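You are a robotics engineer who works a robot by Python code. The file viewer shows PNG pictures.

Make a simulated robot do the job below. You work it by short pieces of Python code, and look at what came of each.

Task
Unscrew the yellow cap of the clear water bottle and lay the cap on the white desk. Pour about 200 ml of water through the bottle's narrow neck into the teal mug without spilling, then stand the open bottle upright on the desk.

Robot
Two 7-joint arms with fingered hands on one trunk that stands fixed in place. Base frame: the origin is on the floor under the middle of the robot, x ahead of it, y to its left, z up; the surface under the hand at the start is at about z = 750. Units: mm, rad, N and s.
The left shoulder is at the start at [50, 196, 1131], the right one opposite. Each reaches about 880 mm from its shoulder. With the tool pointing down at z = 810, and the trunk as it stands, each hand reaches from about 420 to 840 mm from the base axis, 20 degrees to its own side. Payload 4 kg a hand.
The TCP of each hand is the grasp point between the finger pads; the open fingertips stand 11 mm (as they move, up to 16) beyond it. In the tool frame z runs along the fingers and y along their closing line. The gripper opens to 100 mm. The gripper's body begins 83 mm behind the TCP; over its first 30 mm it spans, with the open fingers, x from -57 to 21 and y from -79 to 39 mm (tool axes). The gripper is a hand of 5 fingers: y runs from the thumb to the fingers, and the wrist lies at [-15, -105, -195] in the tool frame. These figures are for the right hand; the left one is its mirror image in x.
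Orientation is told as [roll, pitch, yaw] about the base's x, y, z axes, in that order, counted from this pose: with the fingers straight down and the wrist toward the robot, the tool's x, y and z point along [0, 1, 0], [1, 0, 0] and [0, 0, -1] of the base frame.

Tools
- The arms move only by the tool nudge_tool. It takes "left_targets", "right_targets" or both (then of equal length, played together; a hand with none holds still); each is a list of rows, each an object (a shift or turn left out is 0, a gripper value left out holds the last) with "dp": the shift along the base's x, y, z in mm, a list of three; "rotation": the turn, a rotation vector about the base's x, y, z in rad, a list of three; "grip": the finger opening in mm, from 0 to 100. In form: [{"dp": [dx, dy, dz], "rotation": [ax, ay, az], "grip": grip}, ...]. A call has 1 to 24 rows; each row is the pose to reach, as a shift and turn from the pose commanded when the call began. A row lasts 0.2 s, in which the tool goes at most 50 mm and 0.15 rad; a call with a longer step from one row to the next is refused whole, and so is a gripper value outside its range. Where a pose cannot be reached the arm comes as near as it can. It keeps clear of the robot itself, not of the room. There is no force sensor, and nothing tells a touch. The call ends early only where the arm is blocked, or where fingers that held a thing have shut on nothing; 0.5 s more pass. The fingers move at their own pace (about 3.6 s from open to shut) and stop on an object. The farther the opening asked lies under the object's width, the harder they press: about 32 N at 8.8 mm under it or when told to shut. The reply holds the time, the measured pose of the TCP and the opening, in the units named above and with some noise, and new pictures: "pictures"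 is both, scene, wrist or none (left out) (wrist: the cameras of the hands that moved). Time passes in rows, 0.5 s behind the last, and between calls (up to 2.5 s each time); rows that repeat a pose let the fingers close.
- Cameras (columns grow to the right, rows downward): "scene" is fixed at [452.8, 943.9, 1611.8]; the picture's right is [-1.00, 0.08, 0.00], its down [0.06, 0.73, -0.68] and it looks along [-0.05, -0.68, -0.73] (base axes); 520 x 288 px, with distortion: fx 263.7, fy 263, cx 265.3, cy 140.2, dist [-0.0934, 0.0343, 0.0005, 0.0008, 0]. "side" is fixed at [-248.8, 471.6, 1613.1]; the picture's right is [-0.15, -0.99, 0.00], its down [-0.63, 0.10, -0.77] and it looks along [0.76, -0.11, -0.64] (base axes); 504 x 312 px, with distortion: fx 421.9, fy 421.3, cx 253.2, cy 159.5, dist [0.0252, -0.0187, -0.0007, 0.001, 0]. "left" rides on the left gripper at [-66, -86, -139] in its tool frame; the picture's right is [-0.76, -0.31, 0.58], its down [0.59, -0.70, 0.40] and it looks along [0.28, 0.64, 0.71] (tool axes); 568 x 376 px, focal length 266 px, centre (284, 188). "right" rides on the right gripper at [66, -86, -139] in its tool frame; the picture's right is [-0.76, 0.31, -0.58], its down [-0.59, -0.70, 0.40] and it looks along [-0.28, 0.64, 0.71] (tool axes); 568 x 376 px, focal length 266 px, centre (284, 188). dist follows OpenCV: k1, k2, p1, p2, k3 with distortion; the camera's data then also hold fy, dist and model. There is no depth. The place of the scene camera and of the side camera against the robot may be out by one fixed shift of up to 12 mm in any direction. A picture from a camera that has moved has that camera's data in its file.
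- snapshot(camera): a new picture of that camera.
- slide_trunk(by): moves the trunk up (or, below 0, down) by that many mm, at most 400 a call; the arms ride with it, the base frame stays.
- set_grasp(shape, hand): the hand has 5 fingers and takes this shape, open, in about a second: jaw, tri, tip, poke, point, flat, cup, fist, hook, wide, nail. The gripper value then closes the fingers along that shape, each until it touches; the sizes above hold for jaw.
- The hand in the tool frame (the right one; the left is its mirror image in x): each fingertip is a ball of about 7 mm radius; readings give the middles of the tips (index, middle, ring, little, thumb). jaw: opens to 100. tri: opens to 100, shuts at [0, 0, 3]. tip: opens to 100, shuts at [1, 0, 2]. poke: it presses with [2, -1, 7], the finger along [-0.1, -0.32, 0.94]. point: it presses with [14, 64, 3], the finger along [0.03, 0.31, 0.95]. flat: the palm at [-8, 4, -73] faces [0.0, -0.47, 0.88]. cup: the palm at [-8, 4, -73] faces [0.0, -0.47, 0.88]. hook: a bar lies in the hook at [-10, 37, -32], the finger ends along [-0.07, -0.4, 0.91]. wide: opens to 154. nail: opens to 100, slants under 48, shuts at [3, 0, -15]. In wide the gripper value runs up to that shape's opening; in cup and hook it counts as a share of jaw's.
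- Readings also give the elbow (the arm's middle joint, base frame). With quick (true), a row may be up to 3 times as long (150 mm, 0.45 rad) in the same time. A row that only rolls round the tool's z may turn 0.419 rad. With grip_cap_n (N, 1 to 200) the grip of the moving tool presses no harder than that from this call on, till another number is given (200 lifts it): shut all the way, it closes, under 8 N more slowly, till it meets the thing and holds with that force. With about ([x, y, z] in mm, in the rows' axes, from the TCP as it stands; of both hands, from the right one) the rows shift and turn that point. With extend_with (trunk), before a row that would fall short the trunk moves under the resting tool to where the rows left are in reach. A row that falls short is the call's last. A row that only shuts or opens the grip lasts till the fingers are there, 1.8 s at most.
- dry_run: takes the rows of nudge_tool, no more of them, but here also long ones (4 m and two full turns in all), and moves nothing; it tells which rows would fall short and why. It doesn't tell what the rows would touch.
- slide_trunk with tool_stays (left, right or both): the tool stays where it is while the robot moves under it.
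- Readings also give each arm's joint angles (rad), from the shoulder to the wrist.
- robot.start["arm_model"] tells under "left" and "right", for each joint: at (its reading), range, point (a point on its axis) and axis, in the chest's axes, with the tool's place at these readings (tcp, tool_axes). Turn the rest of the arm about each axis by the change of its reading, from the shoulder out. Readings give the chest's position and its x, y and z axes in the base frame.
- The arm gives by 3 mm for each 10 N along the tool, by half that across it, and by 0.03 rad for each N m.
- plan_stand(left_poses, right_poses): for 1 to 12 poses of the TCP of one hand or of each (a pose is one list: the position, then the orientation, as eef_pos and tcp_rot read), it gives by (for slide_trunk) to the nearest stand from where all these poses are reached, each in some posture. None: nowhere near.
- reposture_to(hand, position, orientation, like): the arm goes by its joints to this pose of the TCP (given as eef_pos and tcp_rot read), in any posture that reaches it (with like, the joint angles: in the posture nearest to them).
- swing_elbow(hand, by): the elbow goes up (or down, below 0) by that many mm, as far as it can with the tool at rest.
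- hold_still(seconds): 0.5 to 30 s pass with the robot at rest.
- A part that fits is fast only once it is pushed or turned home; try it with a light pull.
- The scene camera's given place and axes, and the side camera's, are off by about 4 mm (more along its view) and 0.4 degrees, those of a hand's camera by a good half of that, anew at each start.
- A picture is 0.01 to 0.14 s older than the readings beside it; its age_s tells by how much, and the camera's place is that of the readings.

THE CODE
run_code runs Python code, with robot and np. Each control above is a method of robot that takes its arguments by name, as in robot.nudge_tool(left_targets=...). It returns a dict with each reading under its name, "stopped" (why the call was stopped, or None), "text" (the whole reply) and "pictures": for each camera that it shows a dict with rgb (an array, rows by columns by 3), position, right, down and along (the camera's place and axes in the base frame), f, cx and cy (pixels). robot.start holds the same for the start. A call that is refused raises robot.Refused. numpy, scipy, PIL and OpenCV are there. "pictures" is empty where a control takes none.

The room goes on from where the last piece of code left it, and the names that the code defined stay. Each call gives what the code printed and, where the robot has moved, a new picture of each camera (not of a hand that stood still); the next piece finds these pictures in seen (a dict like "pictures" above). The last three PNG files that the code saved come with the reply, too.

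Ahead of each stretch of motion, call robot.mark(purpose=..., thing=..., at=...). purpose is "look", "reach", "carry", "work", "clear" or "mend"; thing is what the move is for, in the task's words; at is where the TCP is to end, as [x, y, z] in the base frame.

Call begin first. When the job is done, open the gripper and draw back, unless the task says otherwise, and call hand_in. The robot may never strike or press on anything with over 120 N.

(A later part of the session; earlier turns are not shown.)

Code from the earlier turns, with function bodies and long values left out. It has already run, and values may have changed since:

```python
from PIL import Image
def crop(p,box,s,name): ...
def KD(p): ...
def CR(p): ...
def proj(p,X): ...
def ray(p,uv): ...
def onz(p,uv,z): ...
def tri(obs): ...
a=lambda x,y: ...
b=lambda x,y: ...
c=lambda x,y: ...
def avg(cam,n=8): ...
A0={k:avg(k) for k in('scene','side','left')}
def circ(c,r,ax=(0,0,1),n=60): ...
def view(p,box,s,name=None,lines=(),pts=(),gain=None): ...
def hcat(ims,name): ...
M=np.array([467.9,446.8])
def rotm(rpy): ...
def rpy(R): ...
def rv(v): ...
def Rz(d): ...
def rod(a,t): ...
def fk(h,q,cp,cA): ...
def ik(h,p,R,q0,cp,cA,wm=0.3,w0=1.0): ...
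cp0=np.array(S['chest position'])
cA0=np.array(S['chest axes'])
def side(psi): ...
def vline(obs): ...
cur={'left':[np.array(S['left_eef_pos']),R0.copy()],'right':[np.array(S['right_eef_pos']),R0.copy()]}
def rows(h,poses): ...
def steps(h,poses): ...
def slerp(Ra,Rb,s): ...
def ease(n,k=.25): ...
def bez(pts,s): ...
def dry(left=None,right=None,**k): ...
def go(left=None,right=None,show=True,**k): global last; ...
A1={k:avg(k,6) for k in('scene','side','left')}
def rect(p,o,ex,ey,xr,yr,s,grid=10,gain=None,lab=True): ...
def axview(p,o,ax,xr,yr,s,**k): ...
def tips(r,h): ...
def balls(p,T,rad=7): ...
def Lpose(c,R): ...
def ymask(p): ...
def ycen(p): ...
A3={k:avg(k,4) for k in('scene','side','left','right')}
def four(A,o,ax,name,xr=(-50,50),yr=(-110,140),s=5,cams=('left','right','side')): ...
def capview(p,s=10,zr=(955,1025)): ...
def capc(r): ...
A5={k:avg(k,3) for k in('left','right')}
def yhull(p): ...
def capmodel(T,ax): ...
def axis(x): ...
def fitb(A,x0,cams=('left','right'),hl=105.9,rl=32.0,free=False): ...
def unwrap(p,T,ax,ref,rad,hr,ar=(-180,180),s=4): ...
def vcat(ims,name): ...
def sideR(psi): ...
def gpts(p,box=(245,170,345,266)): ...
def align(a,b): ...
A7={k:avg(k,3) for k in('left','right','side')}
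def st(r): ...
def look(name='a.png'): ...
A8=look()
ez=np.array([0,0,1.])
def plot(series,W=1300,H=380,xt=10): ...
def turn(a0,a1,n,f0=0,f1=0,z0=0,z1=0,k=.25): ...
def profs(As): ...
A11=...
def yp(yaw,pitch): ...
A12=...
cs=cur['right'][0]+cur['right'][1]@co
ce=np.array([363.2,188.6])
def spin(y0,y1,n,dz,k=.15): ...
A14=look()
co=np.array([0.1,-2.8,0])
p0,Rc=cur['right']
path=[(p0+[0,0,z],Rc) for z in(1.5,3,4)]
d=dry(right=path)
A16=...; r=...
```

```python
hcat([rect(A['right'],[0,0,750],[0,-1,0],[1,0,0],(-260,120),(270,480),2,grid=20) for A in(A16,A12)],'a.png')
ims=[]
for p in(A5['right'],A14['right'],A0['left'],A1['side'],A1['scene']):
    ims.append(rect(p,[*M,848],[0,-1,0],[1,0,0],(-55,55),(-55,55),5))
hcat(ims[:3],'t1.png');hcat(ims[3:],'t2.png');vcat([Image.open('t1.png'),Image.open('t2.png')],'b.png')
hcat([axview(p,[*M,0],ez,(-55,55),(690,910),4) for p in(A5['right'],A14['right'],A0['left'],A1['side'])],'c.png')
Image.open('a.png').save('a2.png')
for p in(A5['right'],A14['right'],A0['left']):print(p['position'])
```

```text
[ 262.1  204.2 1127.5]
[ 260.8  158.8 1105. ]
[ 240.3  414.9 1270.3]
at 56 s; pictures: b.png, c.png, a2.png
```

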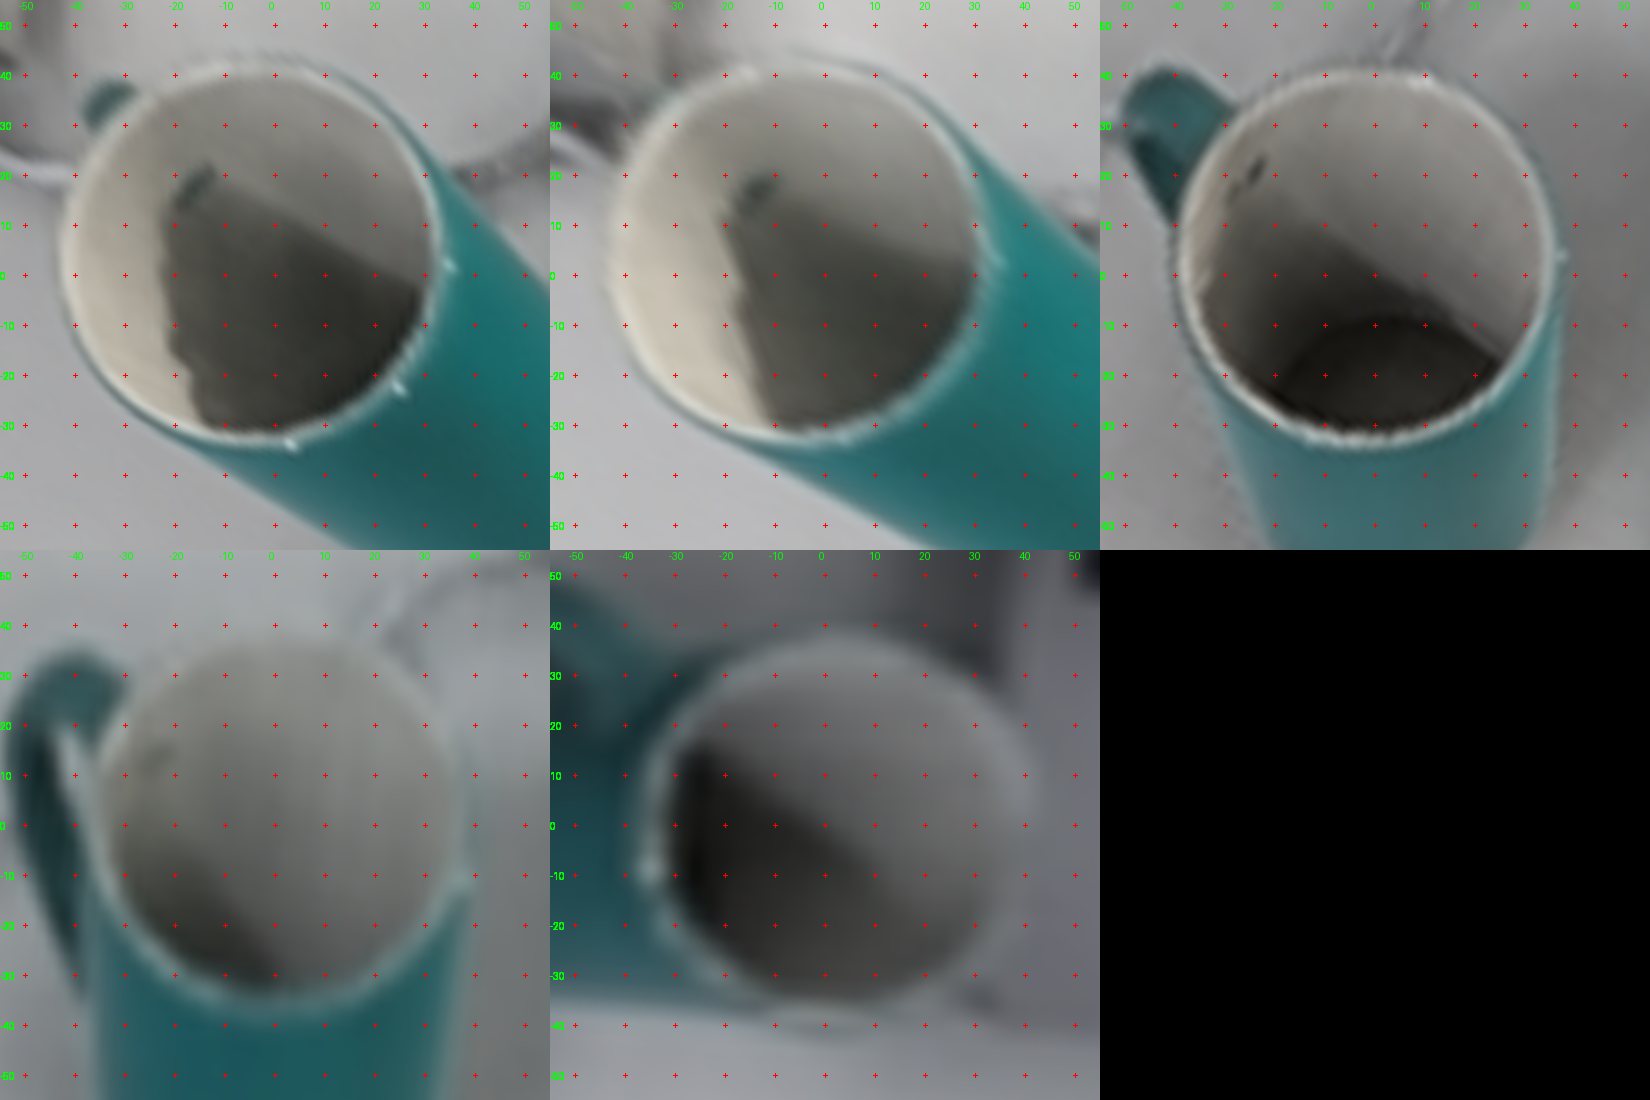

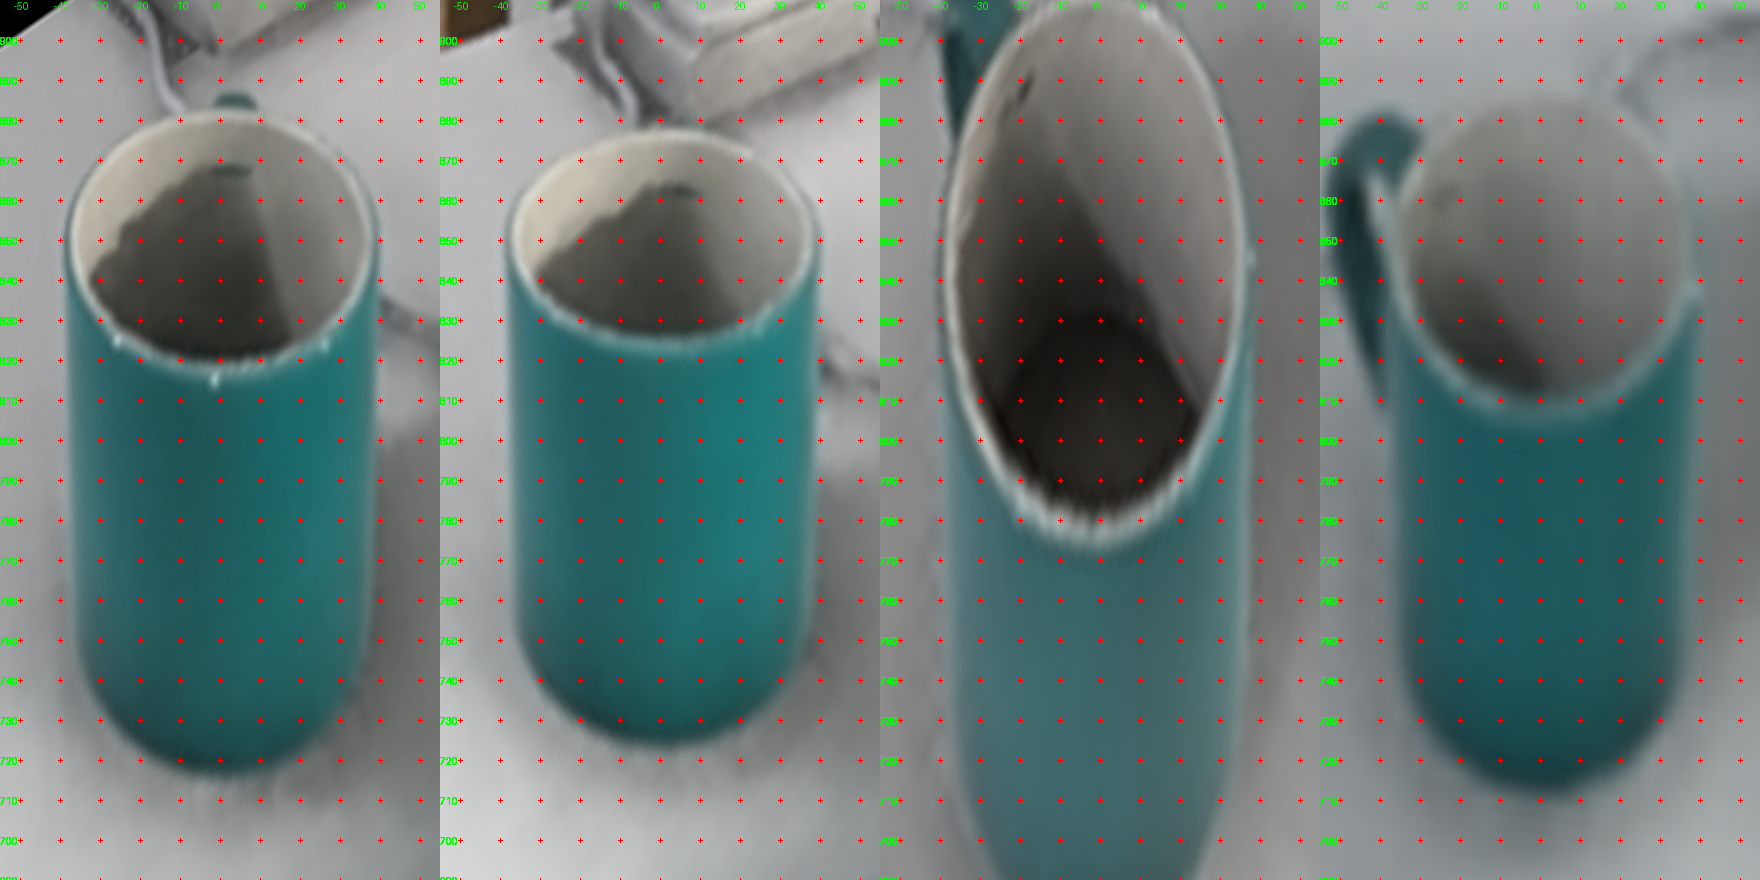

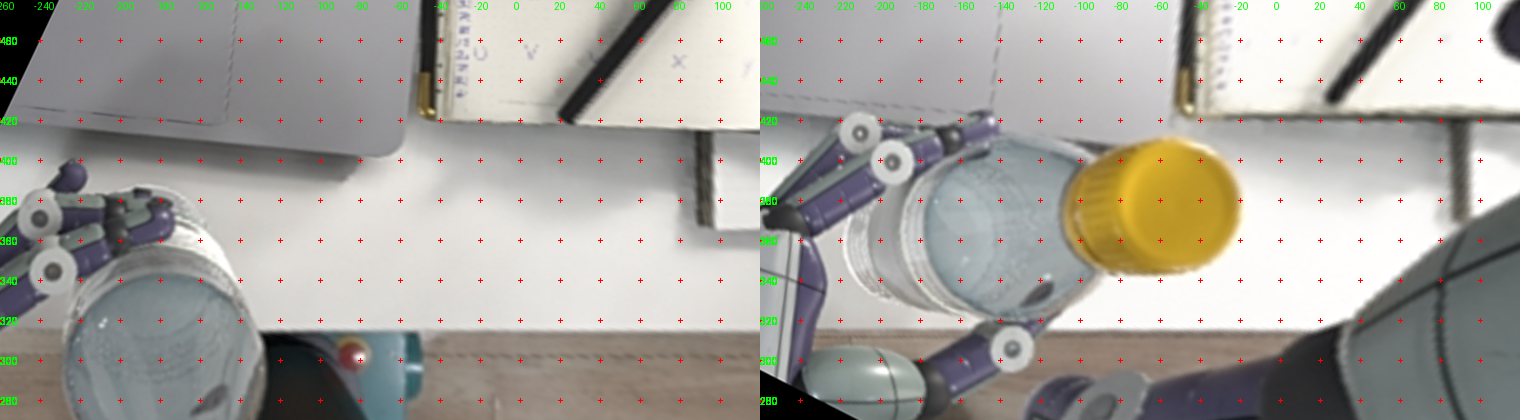

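```python
def stain(p):
    im=np.array(rect(p,[358,555,752],[0,-1,0],[1,0,0],(-40,40),(-35,40),3,grid=0)).astype(float);w=(im[...,0]-im[...,2])/(im.sum(2)+1);w=np.clip(w-np.median(w)-.02,0,.03)
    ys,xs=np.mgrid[:w.shape[0],:w.shape[1]];u=(w*xs).sum()/w.sum()/3-40;v=40-(w*ys).sum()/w.sum()/3
    X=np.array([358+v,555-u,752]);return X,tuple(proj(p,X)[0])
obs=[]
for p in(A0['left'],A14['right'],A11['right'],A7['right'],A8['right'],A1['scene'],A3['side']):
    X,uv=stain(p);print(p['position'],X.round(1));obs.append((p,uv))
print(tri(obs[:5]),tri(obs[1:5]))
p0=cur['right'][0];Kp=np.array([358,38,762.5])
n=24;ss=ease(n,.25)
ctrl=[p0,p0+[0,0,75],[358,30,1030],Kp+[0,0,110],Kp]
def sm(t): t=np.clip(t,0,1);return t*t*(3-2*t)
path=[(bez(ctrl,s),yp(226-96*sm((i+1-3)/18),0)) for i,s in enumerate(ss)]
print(steps('right',path));print(np.array([p for p,R in path]).round())
d=dry(right=path)
```

```text
[ 240.3  414.9 1270.3] [359.8 553.4 752. ]
[ 260.8  158.8 1105. ] [358.9 560.2 752. ]
[ 518.8  133.4 1027.1] [362.6 552.4 752. ]
[ 276.    22.3 1025.1] [357.7 554.2 752. ]
[ 277.8   48.8 1026.5] [357.5 552.9 752. ]
[ 452.8  943.9 1611.8] [369.3 559.3 752. ]
[-248.8  471.6 1613.1] [358.  551.6 752. ]
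(array([359.164, 555.969, 751.091]), [np.float64(2.5), np.float64(3.5), np.float64(2.6), np.float64(1.2), np.float64(1.5)]) (array([359.287, 563.695, 746.628]), [np.float64(1.9), np.float64(1.7), np.float64(0.4), np.float64(0.5)])
(np.float64(26.376586365915216), 0.13905174616712035)
[[ 361.  187.  975.]
 [ 361.  186.  979.]
 [ 361.  185.  985.]
 [ 361.  182.  993.]
 [ 361.  176. 1000.]
 [ 361.  166. 1007.]
 [ 360.  153. 1011.]
 [ 360.  139. 1011.]
 [ 360.  124. 1007.]
 [ 360.  109. 1000.]
 [ 359.   95.  989.]
 [ 359.   81.  975.]
 [ 359.   70.  958.]
 [ 359.   60.  938.]
 [ 358.   52.  916.]
 [ 358.   46.  892.]
 [ 358.   42.  867.]
 [ 358.   39.  840.]
 [ 358.   38.  816.]
 [ 358.   38.  796.]
 [ 358.   38.  781.]
 [ 358.   38.  771.]
 [ 358.   38.  765.]
 [ 358.   38.  762.]]
every row is in reach
right fingertips at the last pose, as now bent (base frame): [[341.0, 45.0, 758.0], [355.0, 55.0, 758.0], [388.0, 37.0, 817.0], [393.0, 45.0, 825.0], [373.0, 20.0, 759.0]]
at 56 s; pictures: scene, side
```

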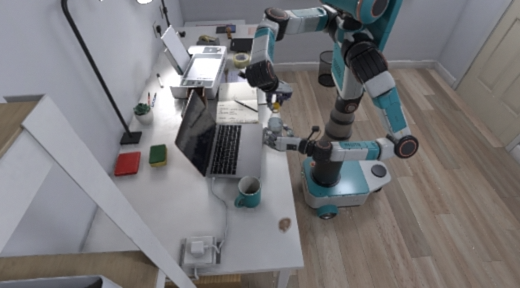

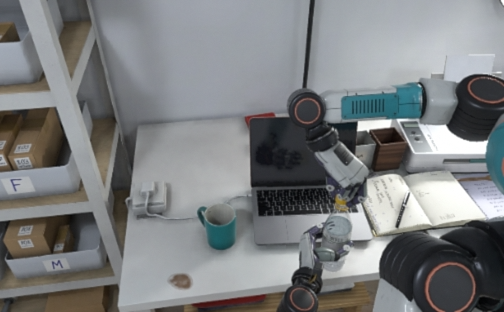

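```python
robot.mark(purpose='carry',thing='yellow cap',at=Kp.round().tolist())
r=go(right=path);r17=r;st(r);print(r['chest position'])
A17={k:avg(k,5) for k in('left','right')}
view(A17['left'],(130,40,568,376),3,'a.png',lines=[circ([*Kp[:2],750],15.5)])
view(A17['right'],(170,140,380,340),5,'b.png')
axview(A17['left'],[363.2,188,0],ez,(-45,45),(830,980),8,grid=5).save('c.png')
```

```text
right t 61.2 pos [358.2, 37.3, 763.0] err [ 0.2 -0.7  0.5] [0.001 0.002 0.002] grip 22.3 q [1.593, 0.431, -1.995, 1.819, 2.047, -0.796, -1.22] elbow [369.9, -314.1, 1090.7]
Rtips [[8.4, 16.6, 4.8], [-8.3, 15.2, 3.3], [1.6, -24.5, 2.3]] L [364.0, 180.3, 845.7] [-1.497, 0.008, 0.386] 49.4 [[-5.9, 34.3, 4.1], [9.5, 31.0, 4.0], [27.2, 33.0, 1.4], [42.8, 52.5, -19.6], [-0.4, -33.4, 2.9]]
[29.6, 0.7, 1133.0]
at 61 s; pictures: scene, right, side, a.png, b.png, c.png
```

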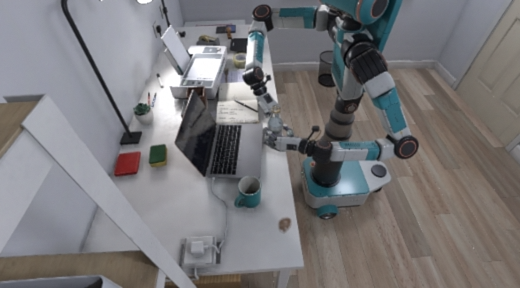

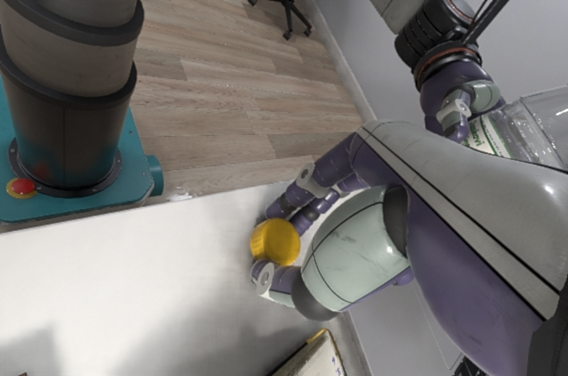

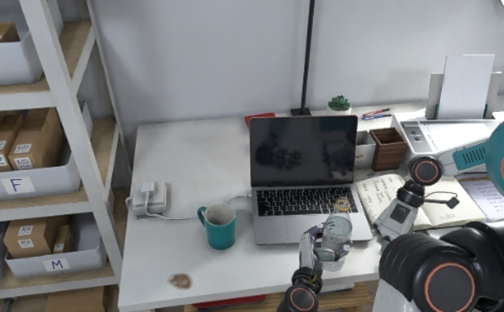

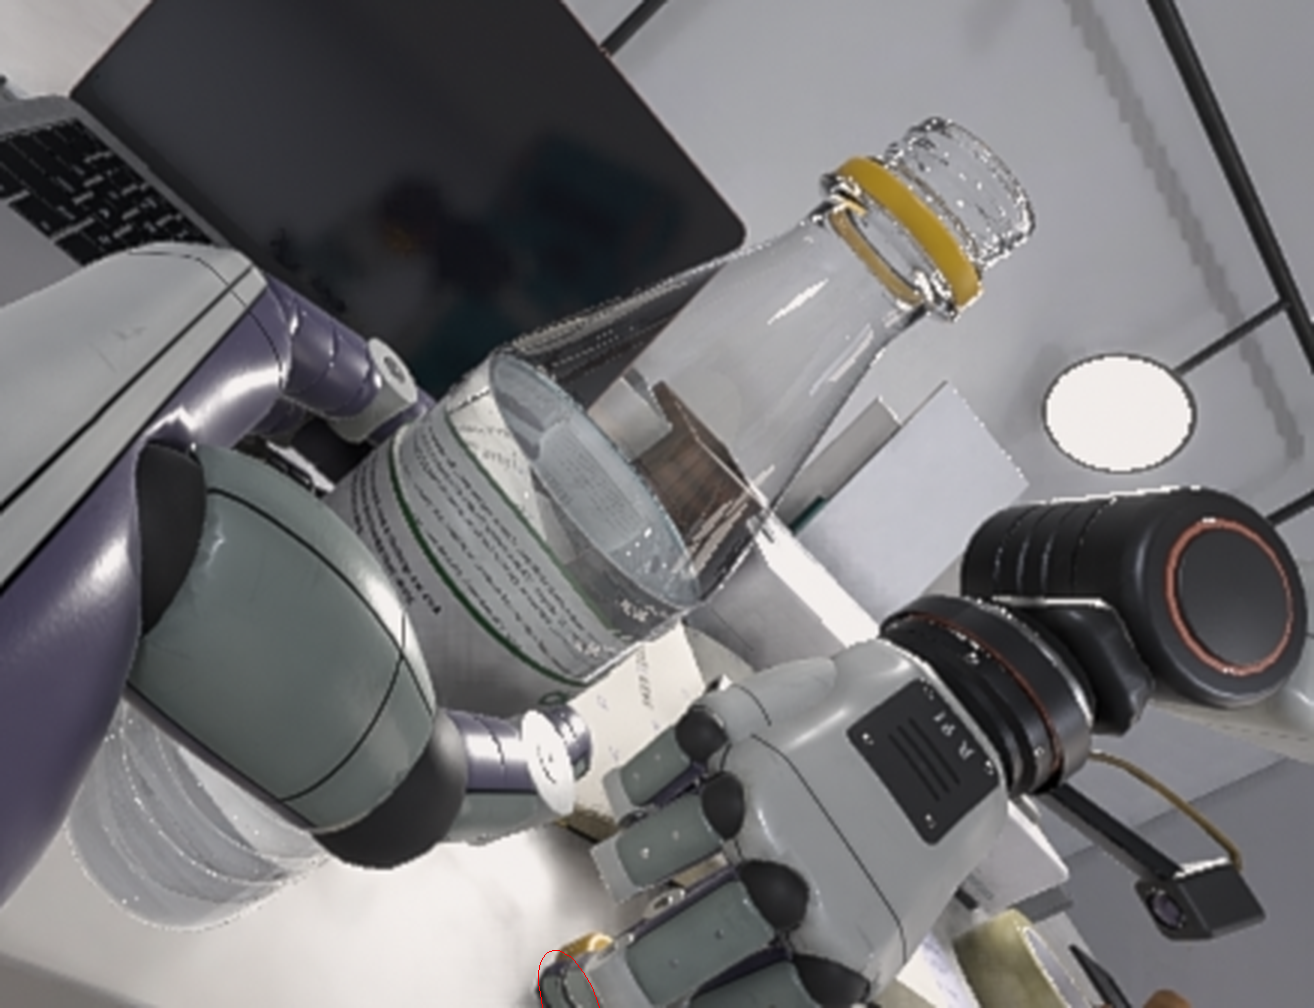

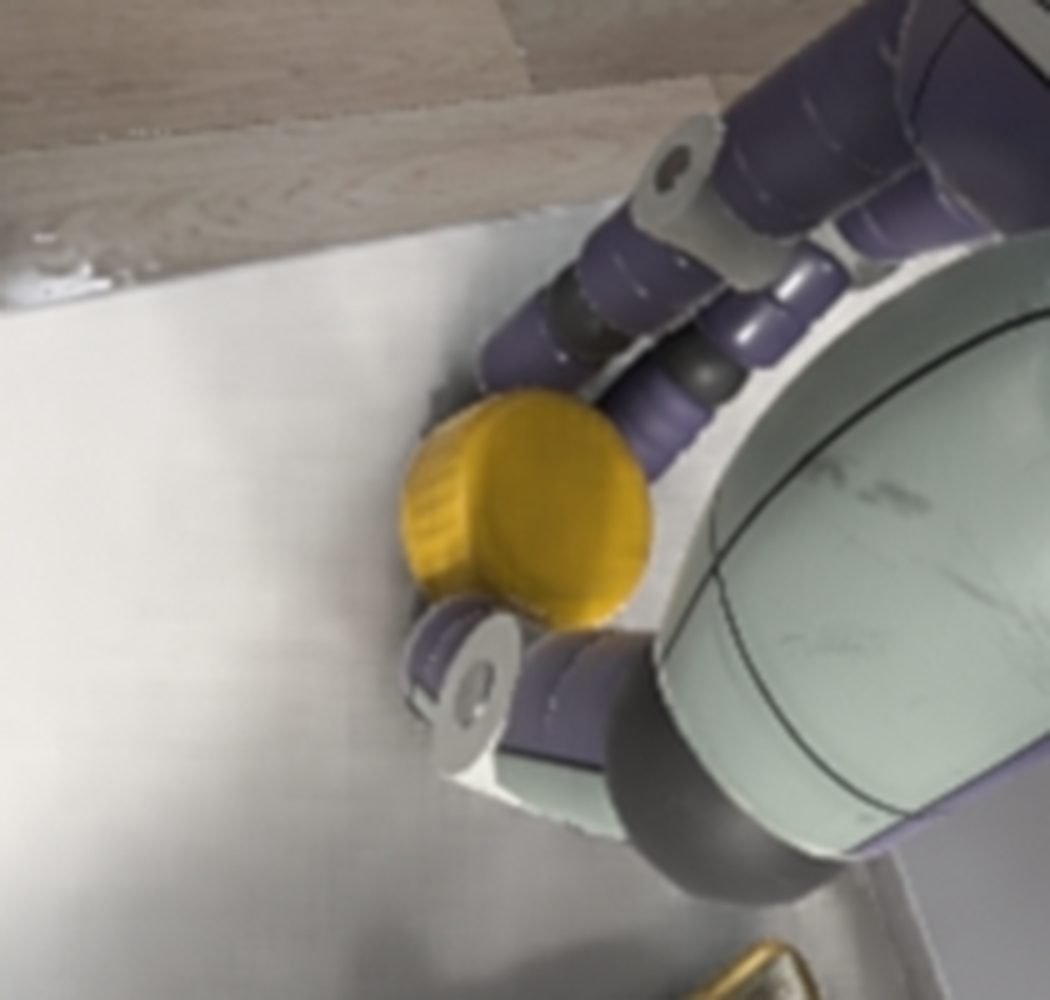

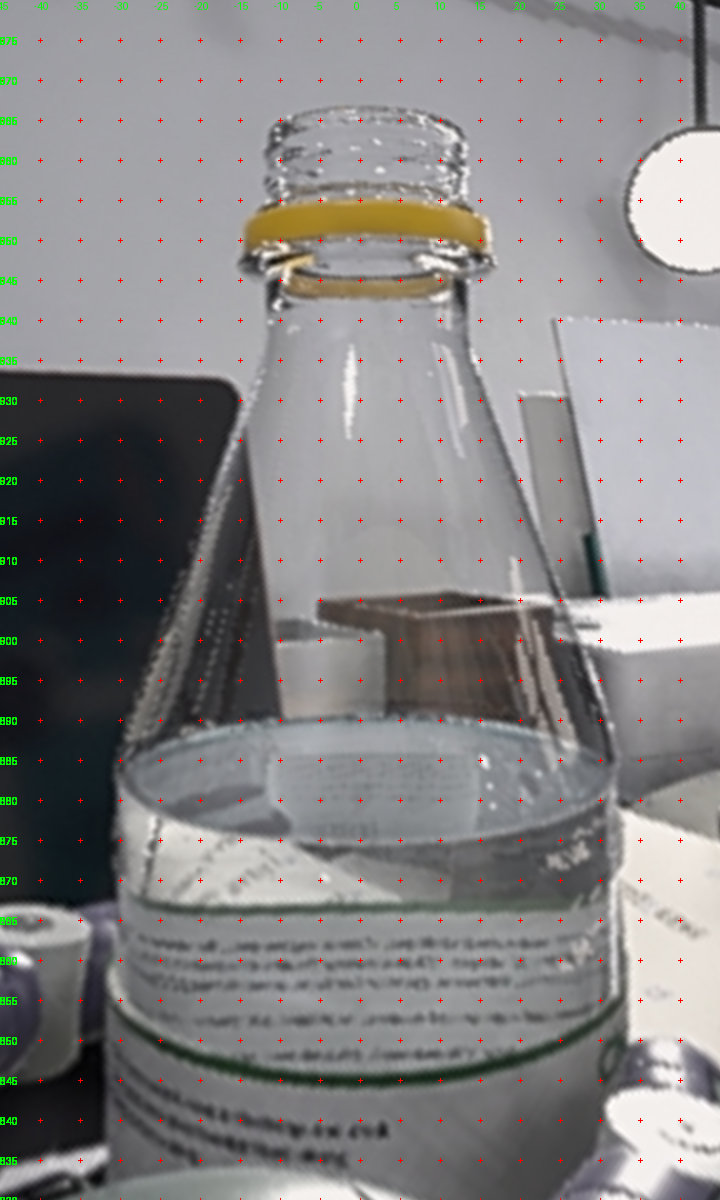

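```python
p0,Rc=cur['right'];Rest=np.array([470,60,1070.])
path=[(p0,Rc,52)]+[(bez([p0,p0+[0,0,160],Rest],s),yp(130-80*sm((i+1-2)/15),0),52+20*s) for i,s in enumerate(ease(17,.25))]
print(steps('right',path))
d=dry(right=path)
if 'every row is in reach' in d['text']:
    robot.mark(purpose='clear',thing='yellow cap',at=Rest.tolist())
    r=go(right=path);r18=r;st(r)
    A18={k:avg(k,8) for k in('left','right','side','scene')}
    view(A18['right'],(0,0,568,376),2,'a.png')
    hcat([view(A18['left'],(280,326,380,376),8),rect(A18['right'],[*M,849.5],[0,-1,0],[1,0,0],(-55,55),(-55,55),5)],'b.png')
```

```text
(np.float64(27.446396790430914), 0.13941948632227305)
every row is in reach
right fingertips at the last pose, as now bent (base frame): [[473.0, 78.0, 1065.0], [485.0, 66.0, 1066.0], [474.0, 30.0, 1124.0], [483.0, 26.0, 1132.0], [453.0, 42.0, 1066.0]]
right t 66.9 pos [469.0, 59.6, 1068.2] err [-1.  -0.4 -1.8] [-0.001 -0.002 -0.001] grip 71.3 q [2.534, 0.375, -2.164, 1.951, 1.95, -0.579, 0.532] elbow [277.1, -298.4, 1370.0]
Rtips [[8.8, 42.1, 3.8], [-9.3, 42.4, 3.5], [-0.8, -42.1, 3.0]] L [364.1, 180.4, 845.7] [-1.497, 0.008, 0.386] 49.4 [[-5.9, 34.3, 4.1], [9.5, 31.0, 4.0], [27.2, 33.0, 1.4], [42.8, 52.5, -19.6], [-0.4, -33.4, 2.9]]
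at 67 s; pictures: scene, right, side, a.png, b.png
```

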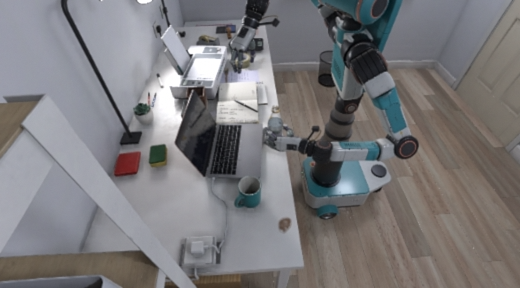

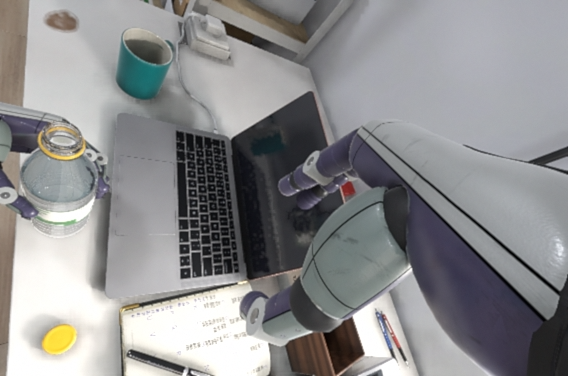

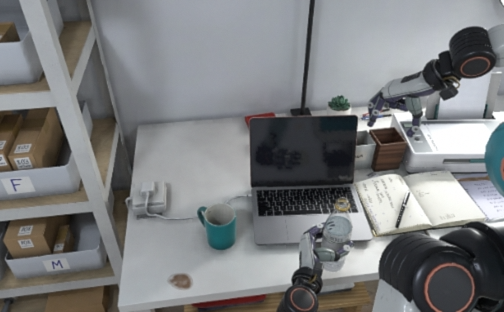

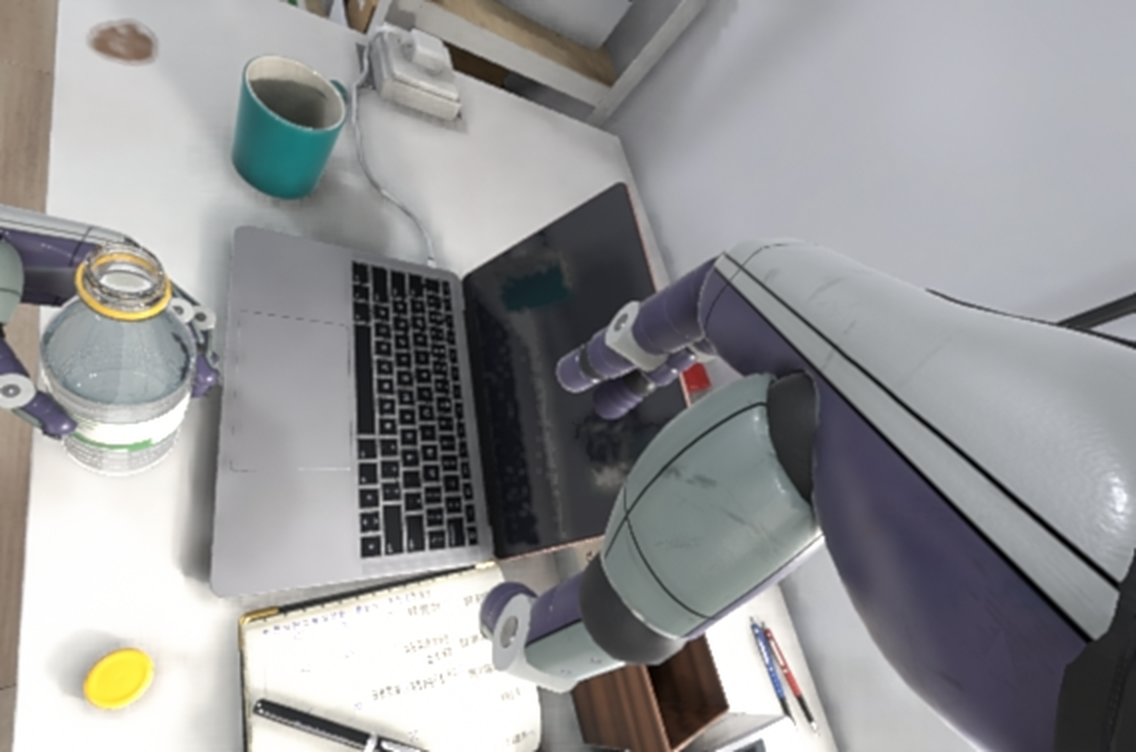

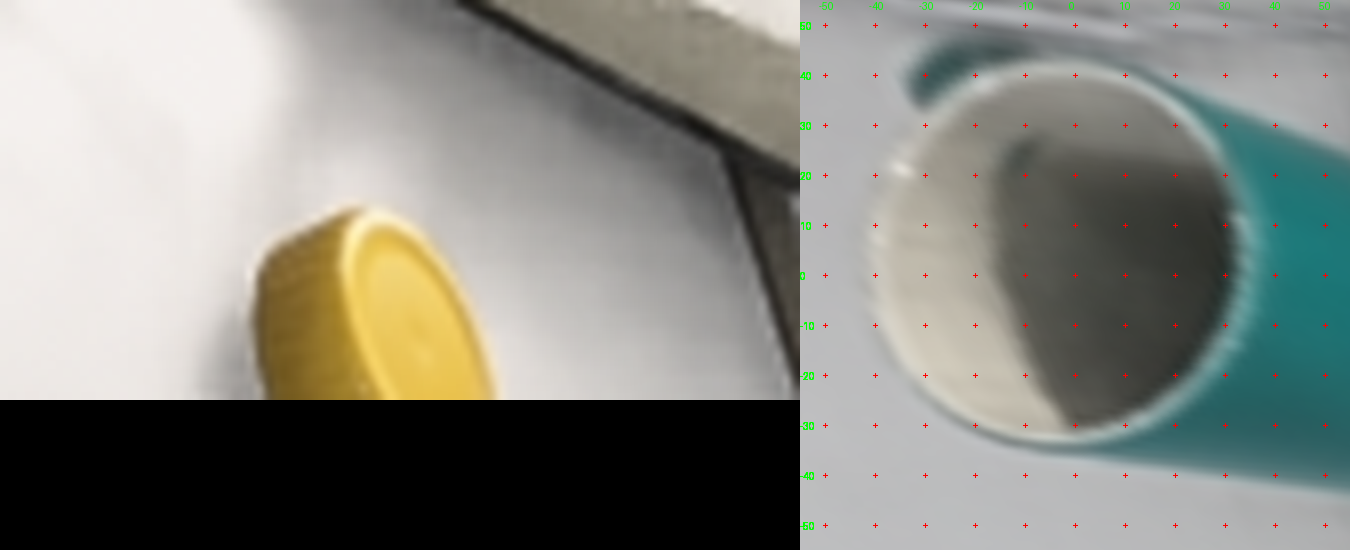

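```python
M=np.array([471,449.]);ZR=849.5;HB=213.3
ph=np.array([0,3,8,55,58,110,113,130,135,140,145,150,160,170,180,185,190,195,195.5,197,202,202.5,213.3])
pr=np.array([24,28.5,31,31,31.6,31.6,31,31,30.3,28.9,27.2,25.3,21.3,17.7,14,12.6,12.2,12.2,16,15.2,15.2,13,12.4])
ih=np.array([1,3,8,130,135,140,145,150,160,170,180,185,190,213.3]);ir=np.array([24,28,30.3,30.3,29.7,28.3,26.6,24.7,20.7,17.1,13.2,11.5,10.7,10.7])
hh=np.arange(1.25,HB,.5);ri=np.interp(hh,ih,ir)
def vol(th,dl=0):
    # water held with the level dl above the inner lip
    t=np.radians(th);L=HB*np.cos(t)-10.7*np.sin(t)+dl;d=np.clip((L-hh*np.cos(t))/np.sin(t)/ri,-1,1)
    return (ri**2*(np.arccos(-d)+d*np.sqrt(1-d*d))).sum()*.5/1000
def volup(h): return (np.pi*ri**2*(hh<h)).sum()*.5/1000
V0=volup(134.3);print(V0,volup(213))
for th in(65,70,72,74,76,78,80,82,84,85,86,87,88,90):print(th,round(V0-vol(th)),round(V0-vol(th,2)),round(V0-vol(th,4)))
pLm=np.array(r18['left_eef_pos']);RLm=rotm(r18['left_tcp_rot'])
# bottle frame: x = pouring direction, y = turning axis, z = bottle axis; origin at the mouth's middle
def Rb(phi,th): return Rz(phi-90)@rv([0,np.radians(th),0])
Rb0=Rb(-68+28,0);mouth0=np.array([362.8,187.3,963.3])
H_R=Rb0.T@RLm;H_p=Rb0.T@(pLm-mouth0);print(H_p)
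def tool(m,R): return (m+R@H_p,R@H_R)
def pourpose(phi,th,back,up):
    R=Rb(phi,th);lip=np.array([*M,ZR+up])-back*Rz(phi-90)[:,0];return lip-12.3*R[:,0],R
rim=circ([*M,ZR],37.5,n=180)
def clear(m,R,pts=rim):
    X=(pts-m)@R;h=X[:,2]+HB;rad=np.hypot(X[:,0],X[:,1]);hs=np.linspace(0,HB,214);rs=np.interp(hs,ph,pr)
    return np.hypot(h[:,None]-hs,np.maximum(rad[:,None]-rs,0)).min()
for th in(40,50,60,65,70,75,80,85,88):print(th,[(up,round(clear(*pourpose(30,th,12,up)),1)) for up in(15,20,25,30,40,50,60)])
for phi in(15,30,45):
    q=np.array(r18['left_joint angles'])
    for th,up in((0,200),(30,130),(60,50),(88,16)):
        p,R=tool(*pourpose(phi,th,12+(110*(1-th/60) if th<60 else 0),up));q,e=ik('left',p,R,q,cp0,cA0);pt=fk('left',q,cp0,cA0)[2];print(phi,th,p.round(),q.round(2),round(e,1),pt[3].round(),pt[5].round())
```

```text
382.2391070968749 466.3643017571456
65 -70 -74 -78
70 -54 -61 -67
72 -44 -52 -60
74 -31 -41 -50
76 -14 -26 -37
78 10 -5 -19
80 43 25 8
82 83 64 44
84 127 106 86
85 149 129 108
86 172 151 130
87 194 174 153
88 217 196 175
90 260 241 220
[   4.45     5.431 -117.6  ]
40 [(15, np.float64(0.1)), (20, np.float64(0.0)), (25, np.float64(0.0)), (30, np.float64(0.0)), (40, np.float64(0.0)), (50, np.float64(2.9)), (60, np.float64(6.0))]
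50 [(15, np.float64(0.0)), (20, np.float64(0.1)), (25, np.float64(0.4)), (30, np.float64(2.7)), (40, np.float64(7.7)), (50, np.float64(12.6)), (60, np.float64(17.3))]
60 [(15, np.float64(0.5)), (20, np.float64(3.1)), (25, np.float64(6.3)), (30, np.float64(9.5)), (40, np.float64(15.9)), (50, np.float64(22.3)), (60, np.float64(28.5))]
65 [(15, np.float64(2.1)), (20, np.float64(5.9)), (25, np.float64(9.4)), (30, np.float64(12.9)), (40, np.float64(20.0)), (50, np.float64(27.1)), (60, np.float64(33.9))]
70 [(15, np.float64(4.7)), (20, np.float64(8.7)), (25, np.float64(12.5)), (30, np.float64(16.3)), (40, np.float64(24.0)), (50, np.float64(31.7)), (60, np.float64(39.2))]
75 [(15, np.float64(7.3)), (20, np.float64(11.5)), (25, np.float64(15.6)), (30, np.float64(19.7)), (40, np.float64(27.9)), (50, np.float64(36.1)), (60, np.float64(44.2))]
80 [(15, np.float64(9.8)), (20, np.float64(14.3)), (25, np.float64(18.7)), (30, np.float64(23.0)), (40, np.float64(31.6)), (50, np.float64(40.3)), (60, np.float64(49.0))]
85 [(15, np.float64(12.4)), (20, np.float64(17.1)), (25, np.float64(21.7)), (30, np.float64(26.2)), (40, np.float64(35.2)), (50, np.float64(44.3)), (60, np.float64(53.4))]
88 [(15, np.float64(13.9)), (20, np.float64(18.3)), (25, np.float64(22.8)), (30, np.float64(27.5)), (40, np.float64(37.1)), (50, np.float64(46.5)), (60, np.float64(55.8))]
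15 0 [443. 576. 932.] [-0.77  0.92  0.65  1.97  2.49  0.39  0.14] 0.0 [-83. 481. 987.] [229. 517. 932.]
15 30 [442. 578. 882.] [-0.64  0.84  0.51  1.85  2.02  0.38 -0.02] 0.0 [-77. 462. 951.] [228. 520. 881.]
15 60 [446. 564. 847.] [-0.58  0.82  0.39  1.8   1.67  0.46 -0.24] 0.0 [-69. 455. 937.] [232. 506. 846.]
15 88 [443. 576. 869.] [-0.6   0.81  0.48  1.83  1.49  0.39 -0.55] 0.0 [-75. 455. 940.] [228. 518. 868.]
30 0 [411. 564. 932.] [-0.66  0.74  0.58  2.16  2.62  0.73 -0.18] 0.0 [-99. 440. 937.] [219. 452. 932.]
30 30 [409. 567. 882.] [-0.64  0.73  0.46  2.05  2.27  0.72 -0.38] 0.0 [-96. 437. 931.] [218. 454. 881.]
30 60 [417. 554. 847.] [-0.59  0.75  0.32  1.98  2.01  0.77 -0.69] 0.0 [-83. 439. 925.] [225. 442. 846.]
30 88 [411. 564. 869.] [-0.67  0.81  0.39  2.02  1.98  0.75 -1.09] 0.0 [-89. 453. 948.] [219. 453. 868.]
45 0 [383. 545. 932.] [-0.42  0.44  0.5   2.3   2.52  0.97 -0.49] 0.0 [-80. 355. 854.] [227. 387. 932.]
45 30 [381. 547. 882.] [-0.49  0.48  0.4   2.18  2.24  0.94 -0.69] 0.0 [-92. 366. 866.] [225. 389. 881.]
45 60 [392. 536. 847.] [-0.47  0.53  0.27  2.09  2.04  0.97 -1.01] 0.0 [-82. 377. 869.] [235. 378. 846.]
45 88 [383. 545. 869.] [-0.55  0.63  0.3   2.15  2.05  0.99 -1.44] 0.0 [-90. 407. 896.] [226. 387. 868.]
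at 67 s; pictures: none, as the robot has not moved
```

```python
PHI=22;GL=117.6
g0=mouth0-[0,0,GL];m1,R1=pourpose(PHI,62,12,44);g1=m1-GL*R1[:,2];print(g0,g1)
n=24;ts=np.arange(1,n+1)/n
ctrl=[g0,g0+[0,0,70],[310,380,880],[290,585,880],[g1[0],g1[1]+12,890],g1]
path=[];mugs=np.vstack([circ([*M,z],39,n=60) for z in range(760,851,10)])
for t,s in zip(ts,ease(n,.22)):
    th=62*sm((t-.45)/.55);phi=-40+(PHI+40)*sm(t/.85);R=Rb(phi,th);g=bez(ctrl,s);m=g+GL*R[:,2];p,Rt=tool(m,R);path.append((p,Rt))
    hp=np.array([[-6,42,4],[10,58,-38],[28,58,-38],[43,60,-20],[50,45,-50],[58,20,-80],[0,-58,-21],[0,-42,5],[10,40,10]])@Rt.T+p
    print(g.round(),round(phi),round(th),'clr',clear(m,R,mugs).round(),'hand',np.linalg.norm(hp[:,None]-mugs,axis=2).min().round(),hp[:,2].min().round(),'base',round(m[2]-HB*R[2,2]-31*np.sin(np.radians(th))))
print(steps('left',path))
d=dry(path);d=dry(path[3::4]+[tool(*pourpose(PHI,th,6,up)) for th,up in((70,30),(80,20),(90,16))])
```

```text
[362.8 187.3 845.7] [425.444 561.754 849.15 ]
[363. 187. 847.] -40 0 clr 213.0 hand 181.0 795.0 base 752
[363. 188. 852.] -38 0 clr 212.0 hand 180.0 800.0 base 757
[362. 191. 860.] -36 0 clr 209.0 hand 177.0 807.0 base 764
[360. 199. 868.] -34 0 clr 203.0 hand 170.0 816.0 base 772
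[356. 214. 876.] -31 0 clr 191.0 hand 157.0 824.0 base 780
[351. 239. 882.] -27 0 clr 172.0 hand 138.0 830.0 base 786
[345. 269. 885.] -23 0 clr 149.0 hand 119.0 833.0 base 790
[340. 302. 887.] -19 0 clr 126.0 hand 99.0 835.0 base 791
[336. 338. 888.] -14 0 clr 104.0 hand 83.0 835.0 base 792
[333. 374. 887.] -10 0 clr 86.0 hand 77.0 835.0 base 791
[333. 410. 886.] -5 0 clr 73.0 hand 70.0 834.0 base 791
[335. 444. 885.] -1 1 clr 65.0 hand 71.0 834.0 base 789
[340. 475. 884.] 3 5 clr 63.0 hand 79.0 836.0 base 786
[348. 502. 882.] 8 9 clr 66.0 hand 92.0 839.0 base 783
[358. 524. 881.] 11 15 clr 69.0 hand 82.0 844.0 base 780
[370. 542. 879.] 15 21 clr 71.0 hand 75.0 849.0 base 778
[383. 554. 876.] 17 28 clr 68.0 hand 69.0 855.0 base 777
[397. 562. 873.] 20 35 clr 61.0 hand 65.0 847.0 base 777
[409. 565. 868.] 21 42 clr 52.0 hand 63.0 839.0 base 776
[418. 566. 863.] 22 48 clr 42.0 hand 61.0 830.0 base 776
[423. 564. 857.] 22 54 clr 33.0 hand 61.0 822.0 base 776
[425. 563. 853.] 22 58 clr 26.0 hand 61.0 815.0 base 776
[425. 562. 850.] 22 61 clr 21.0 hand 62.0 811.0 base 777
[425. 562. 849.] 22 62 clr 19.0 hand 63.0 810.0 base 777
(np.float64(36.80648877334683), 0.13007539239487895)
every row is in reach
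left fingertips at the last pose, as now bent (base frame): [[445.0, 577.0, 874.0], [438.0, 588.0, 864.0], [430.0, 602.0, 860.0], [410.0, 622.0, 877.0], [424.0, 544.0, 819.0]]
every row is in reach
left fingertips at the last pose, as now bent (base frame): [[449.0, 568.0, 902.0], [441.0, 582.0, 900.0], [432.0, 596.0, 904.0], [417.0, 606.0, 931.0], [417.0, 561.0, 844.0]]
at 67 s; pictures: scene, side
```

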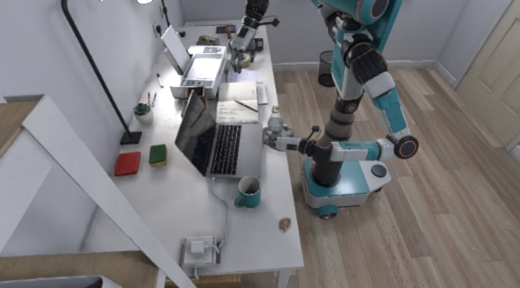

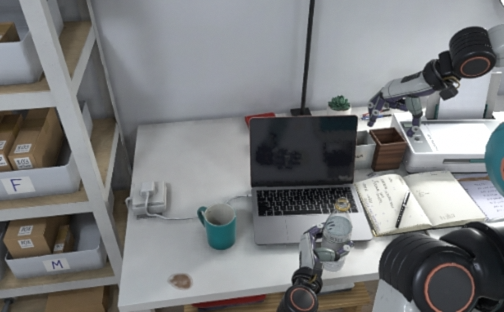

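```python
robot.mark(purpose='carry',thing='open bottle to the teal mug',at=path[-1][0].round().tolist())
r=go(path);r19=r;st(r)
def snap(n=5): return {k:avg(k,n) for k in('left','right','side','scene')}
A19=snap()
def bottle_of(r):
    Rt=rotm(r['left_tcp_rot']);R=Rt@H_R.T;return np.array(r['left_eef_pos'])-R@H_p,R
def blines(m,R): return [circ(m-(HB-h)*R[:,2],rad,R[:,2]) for h,rad in((HB,12.3),(202,15.2),(197.5,15.2),(110,31.6),(58,31.6),(8,31))]
def plook(A,r):
    m,R=bottle_of(r);ls=blines(m,R)+[circ([*M,ZR],37.2)]
    view(A['left'],(130,0,568,376),3,'a.png',lines=ls)
    hcat([view(A['right'],(40,0,200,110),6,lines=ls),view(A['side'],(130,170,250,260),7,lines=ls)],'b.png')
    rect(A['left'],[*M,0],Rz(PHI-90)[:,0],ez,(-150,50),(810,940),7).save('c.png')
plook(A19,r)
```

```text
left t 72.9 pos [429.3, 561.9, 846.0] err [-2.   0.   0.8] [ 0.001 -0.004 -0.003] grip 51.8 q [-0.264, 0.274, 0.684, 1.888, 0.616, -0.059, 0.293] elbow [-42.3, 306.9, 818.1]
Rtips [[8.8, 42.1, 3.8], [-9.3, 42.4, 3.5], [-0.8, -42.1, 3.0]] L [429.3, 561.9, 846.0] [-0.787, -0.892, 1.119] 51.8 [[-5.6, 33.5, 4.2], [12.0, 29.7, 4.5], [26.5, 31.5, 0.8], [42.8, 52.5, -19.6], [-0.7, -34.1, 3.1]]
at 73 s; pictures: scene, left, side, a.png, b.png, c.png
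```

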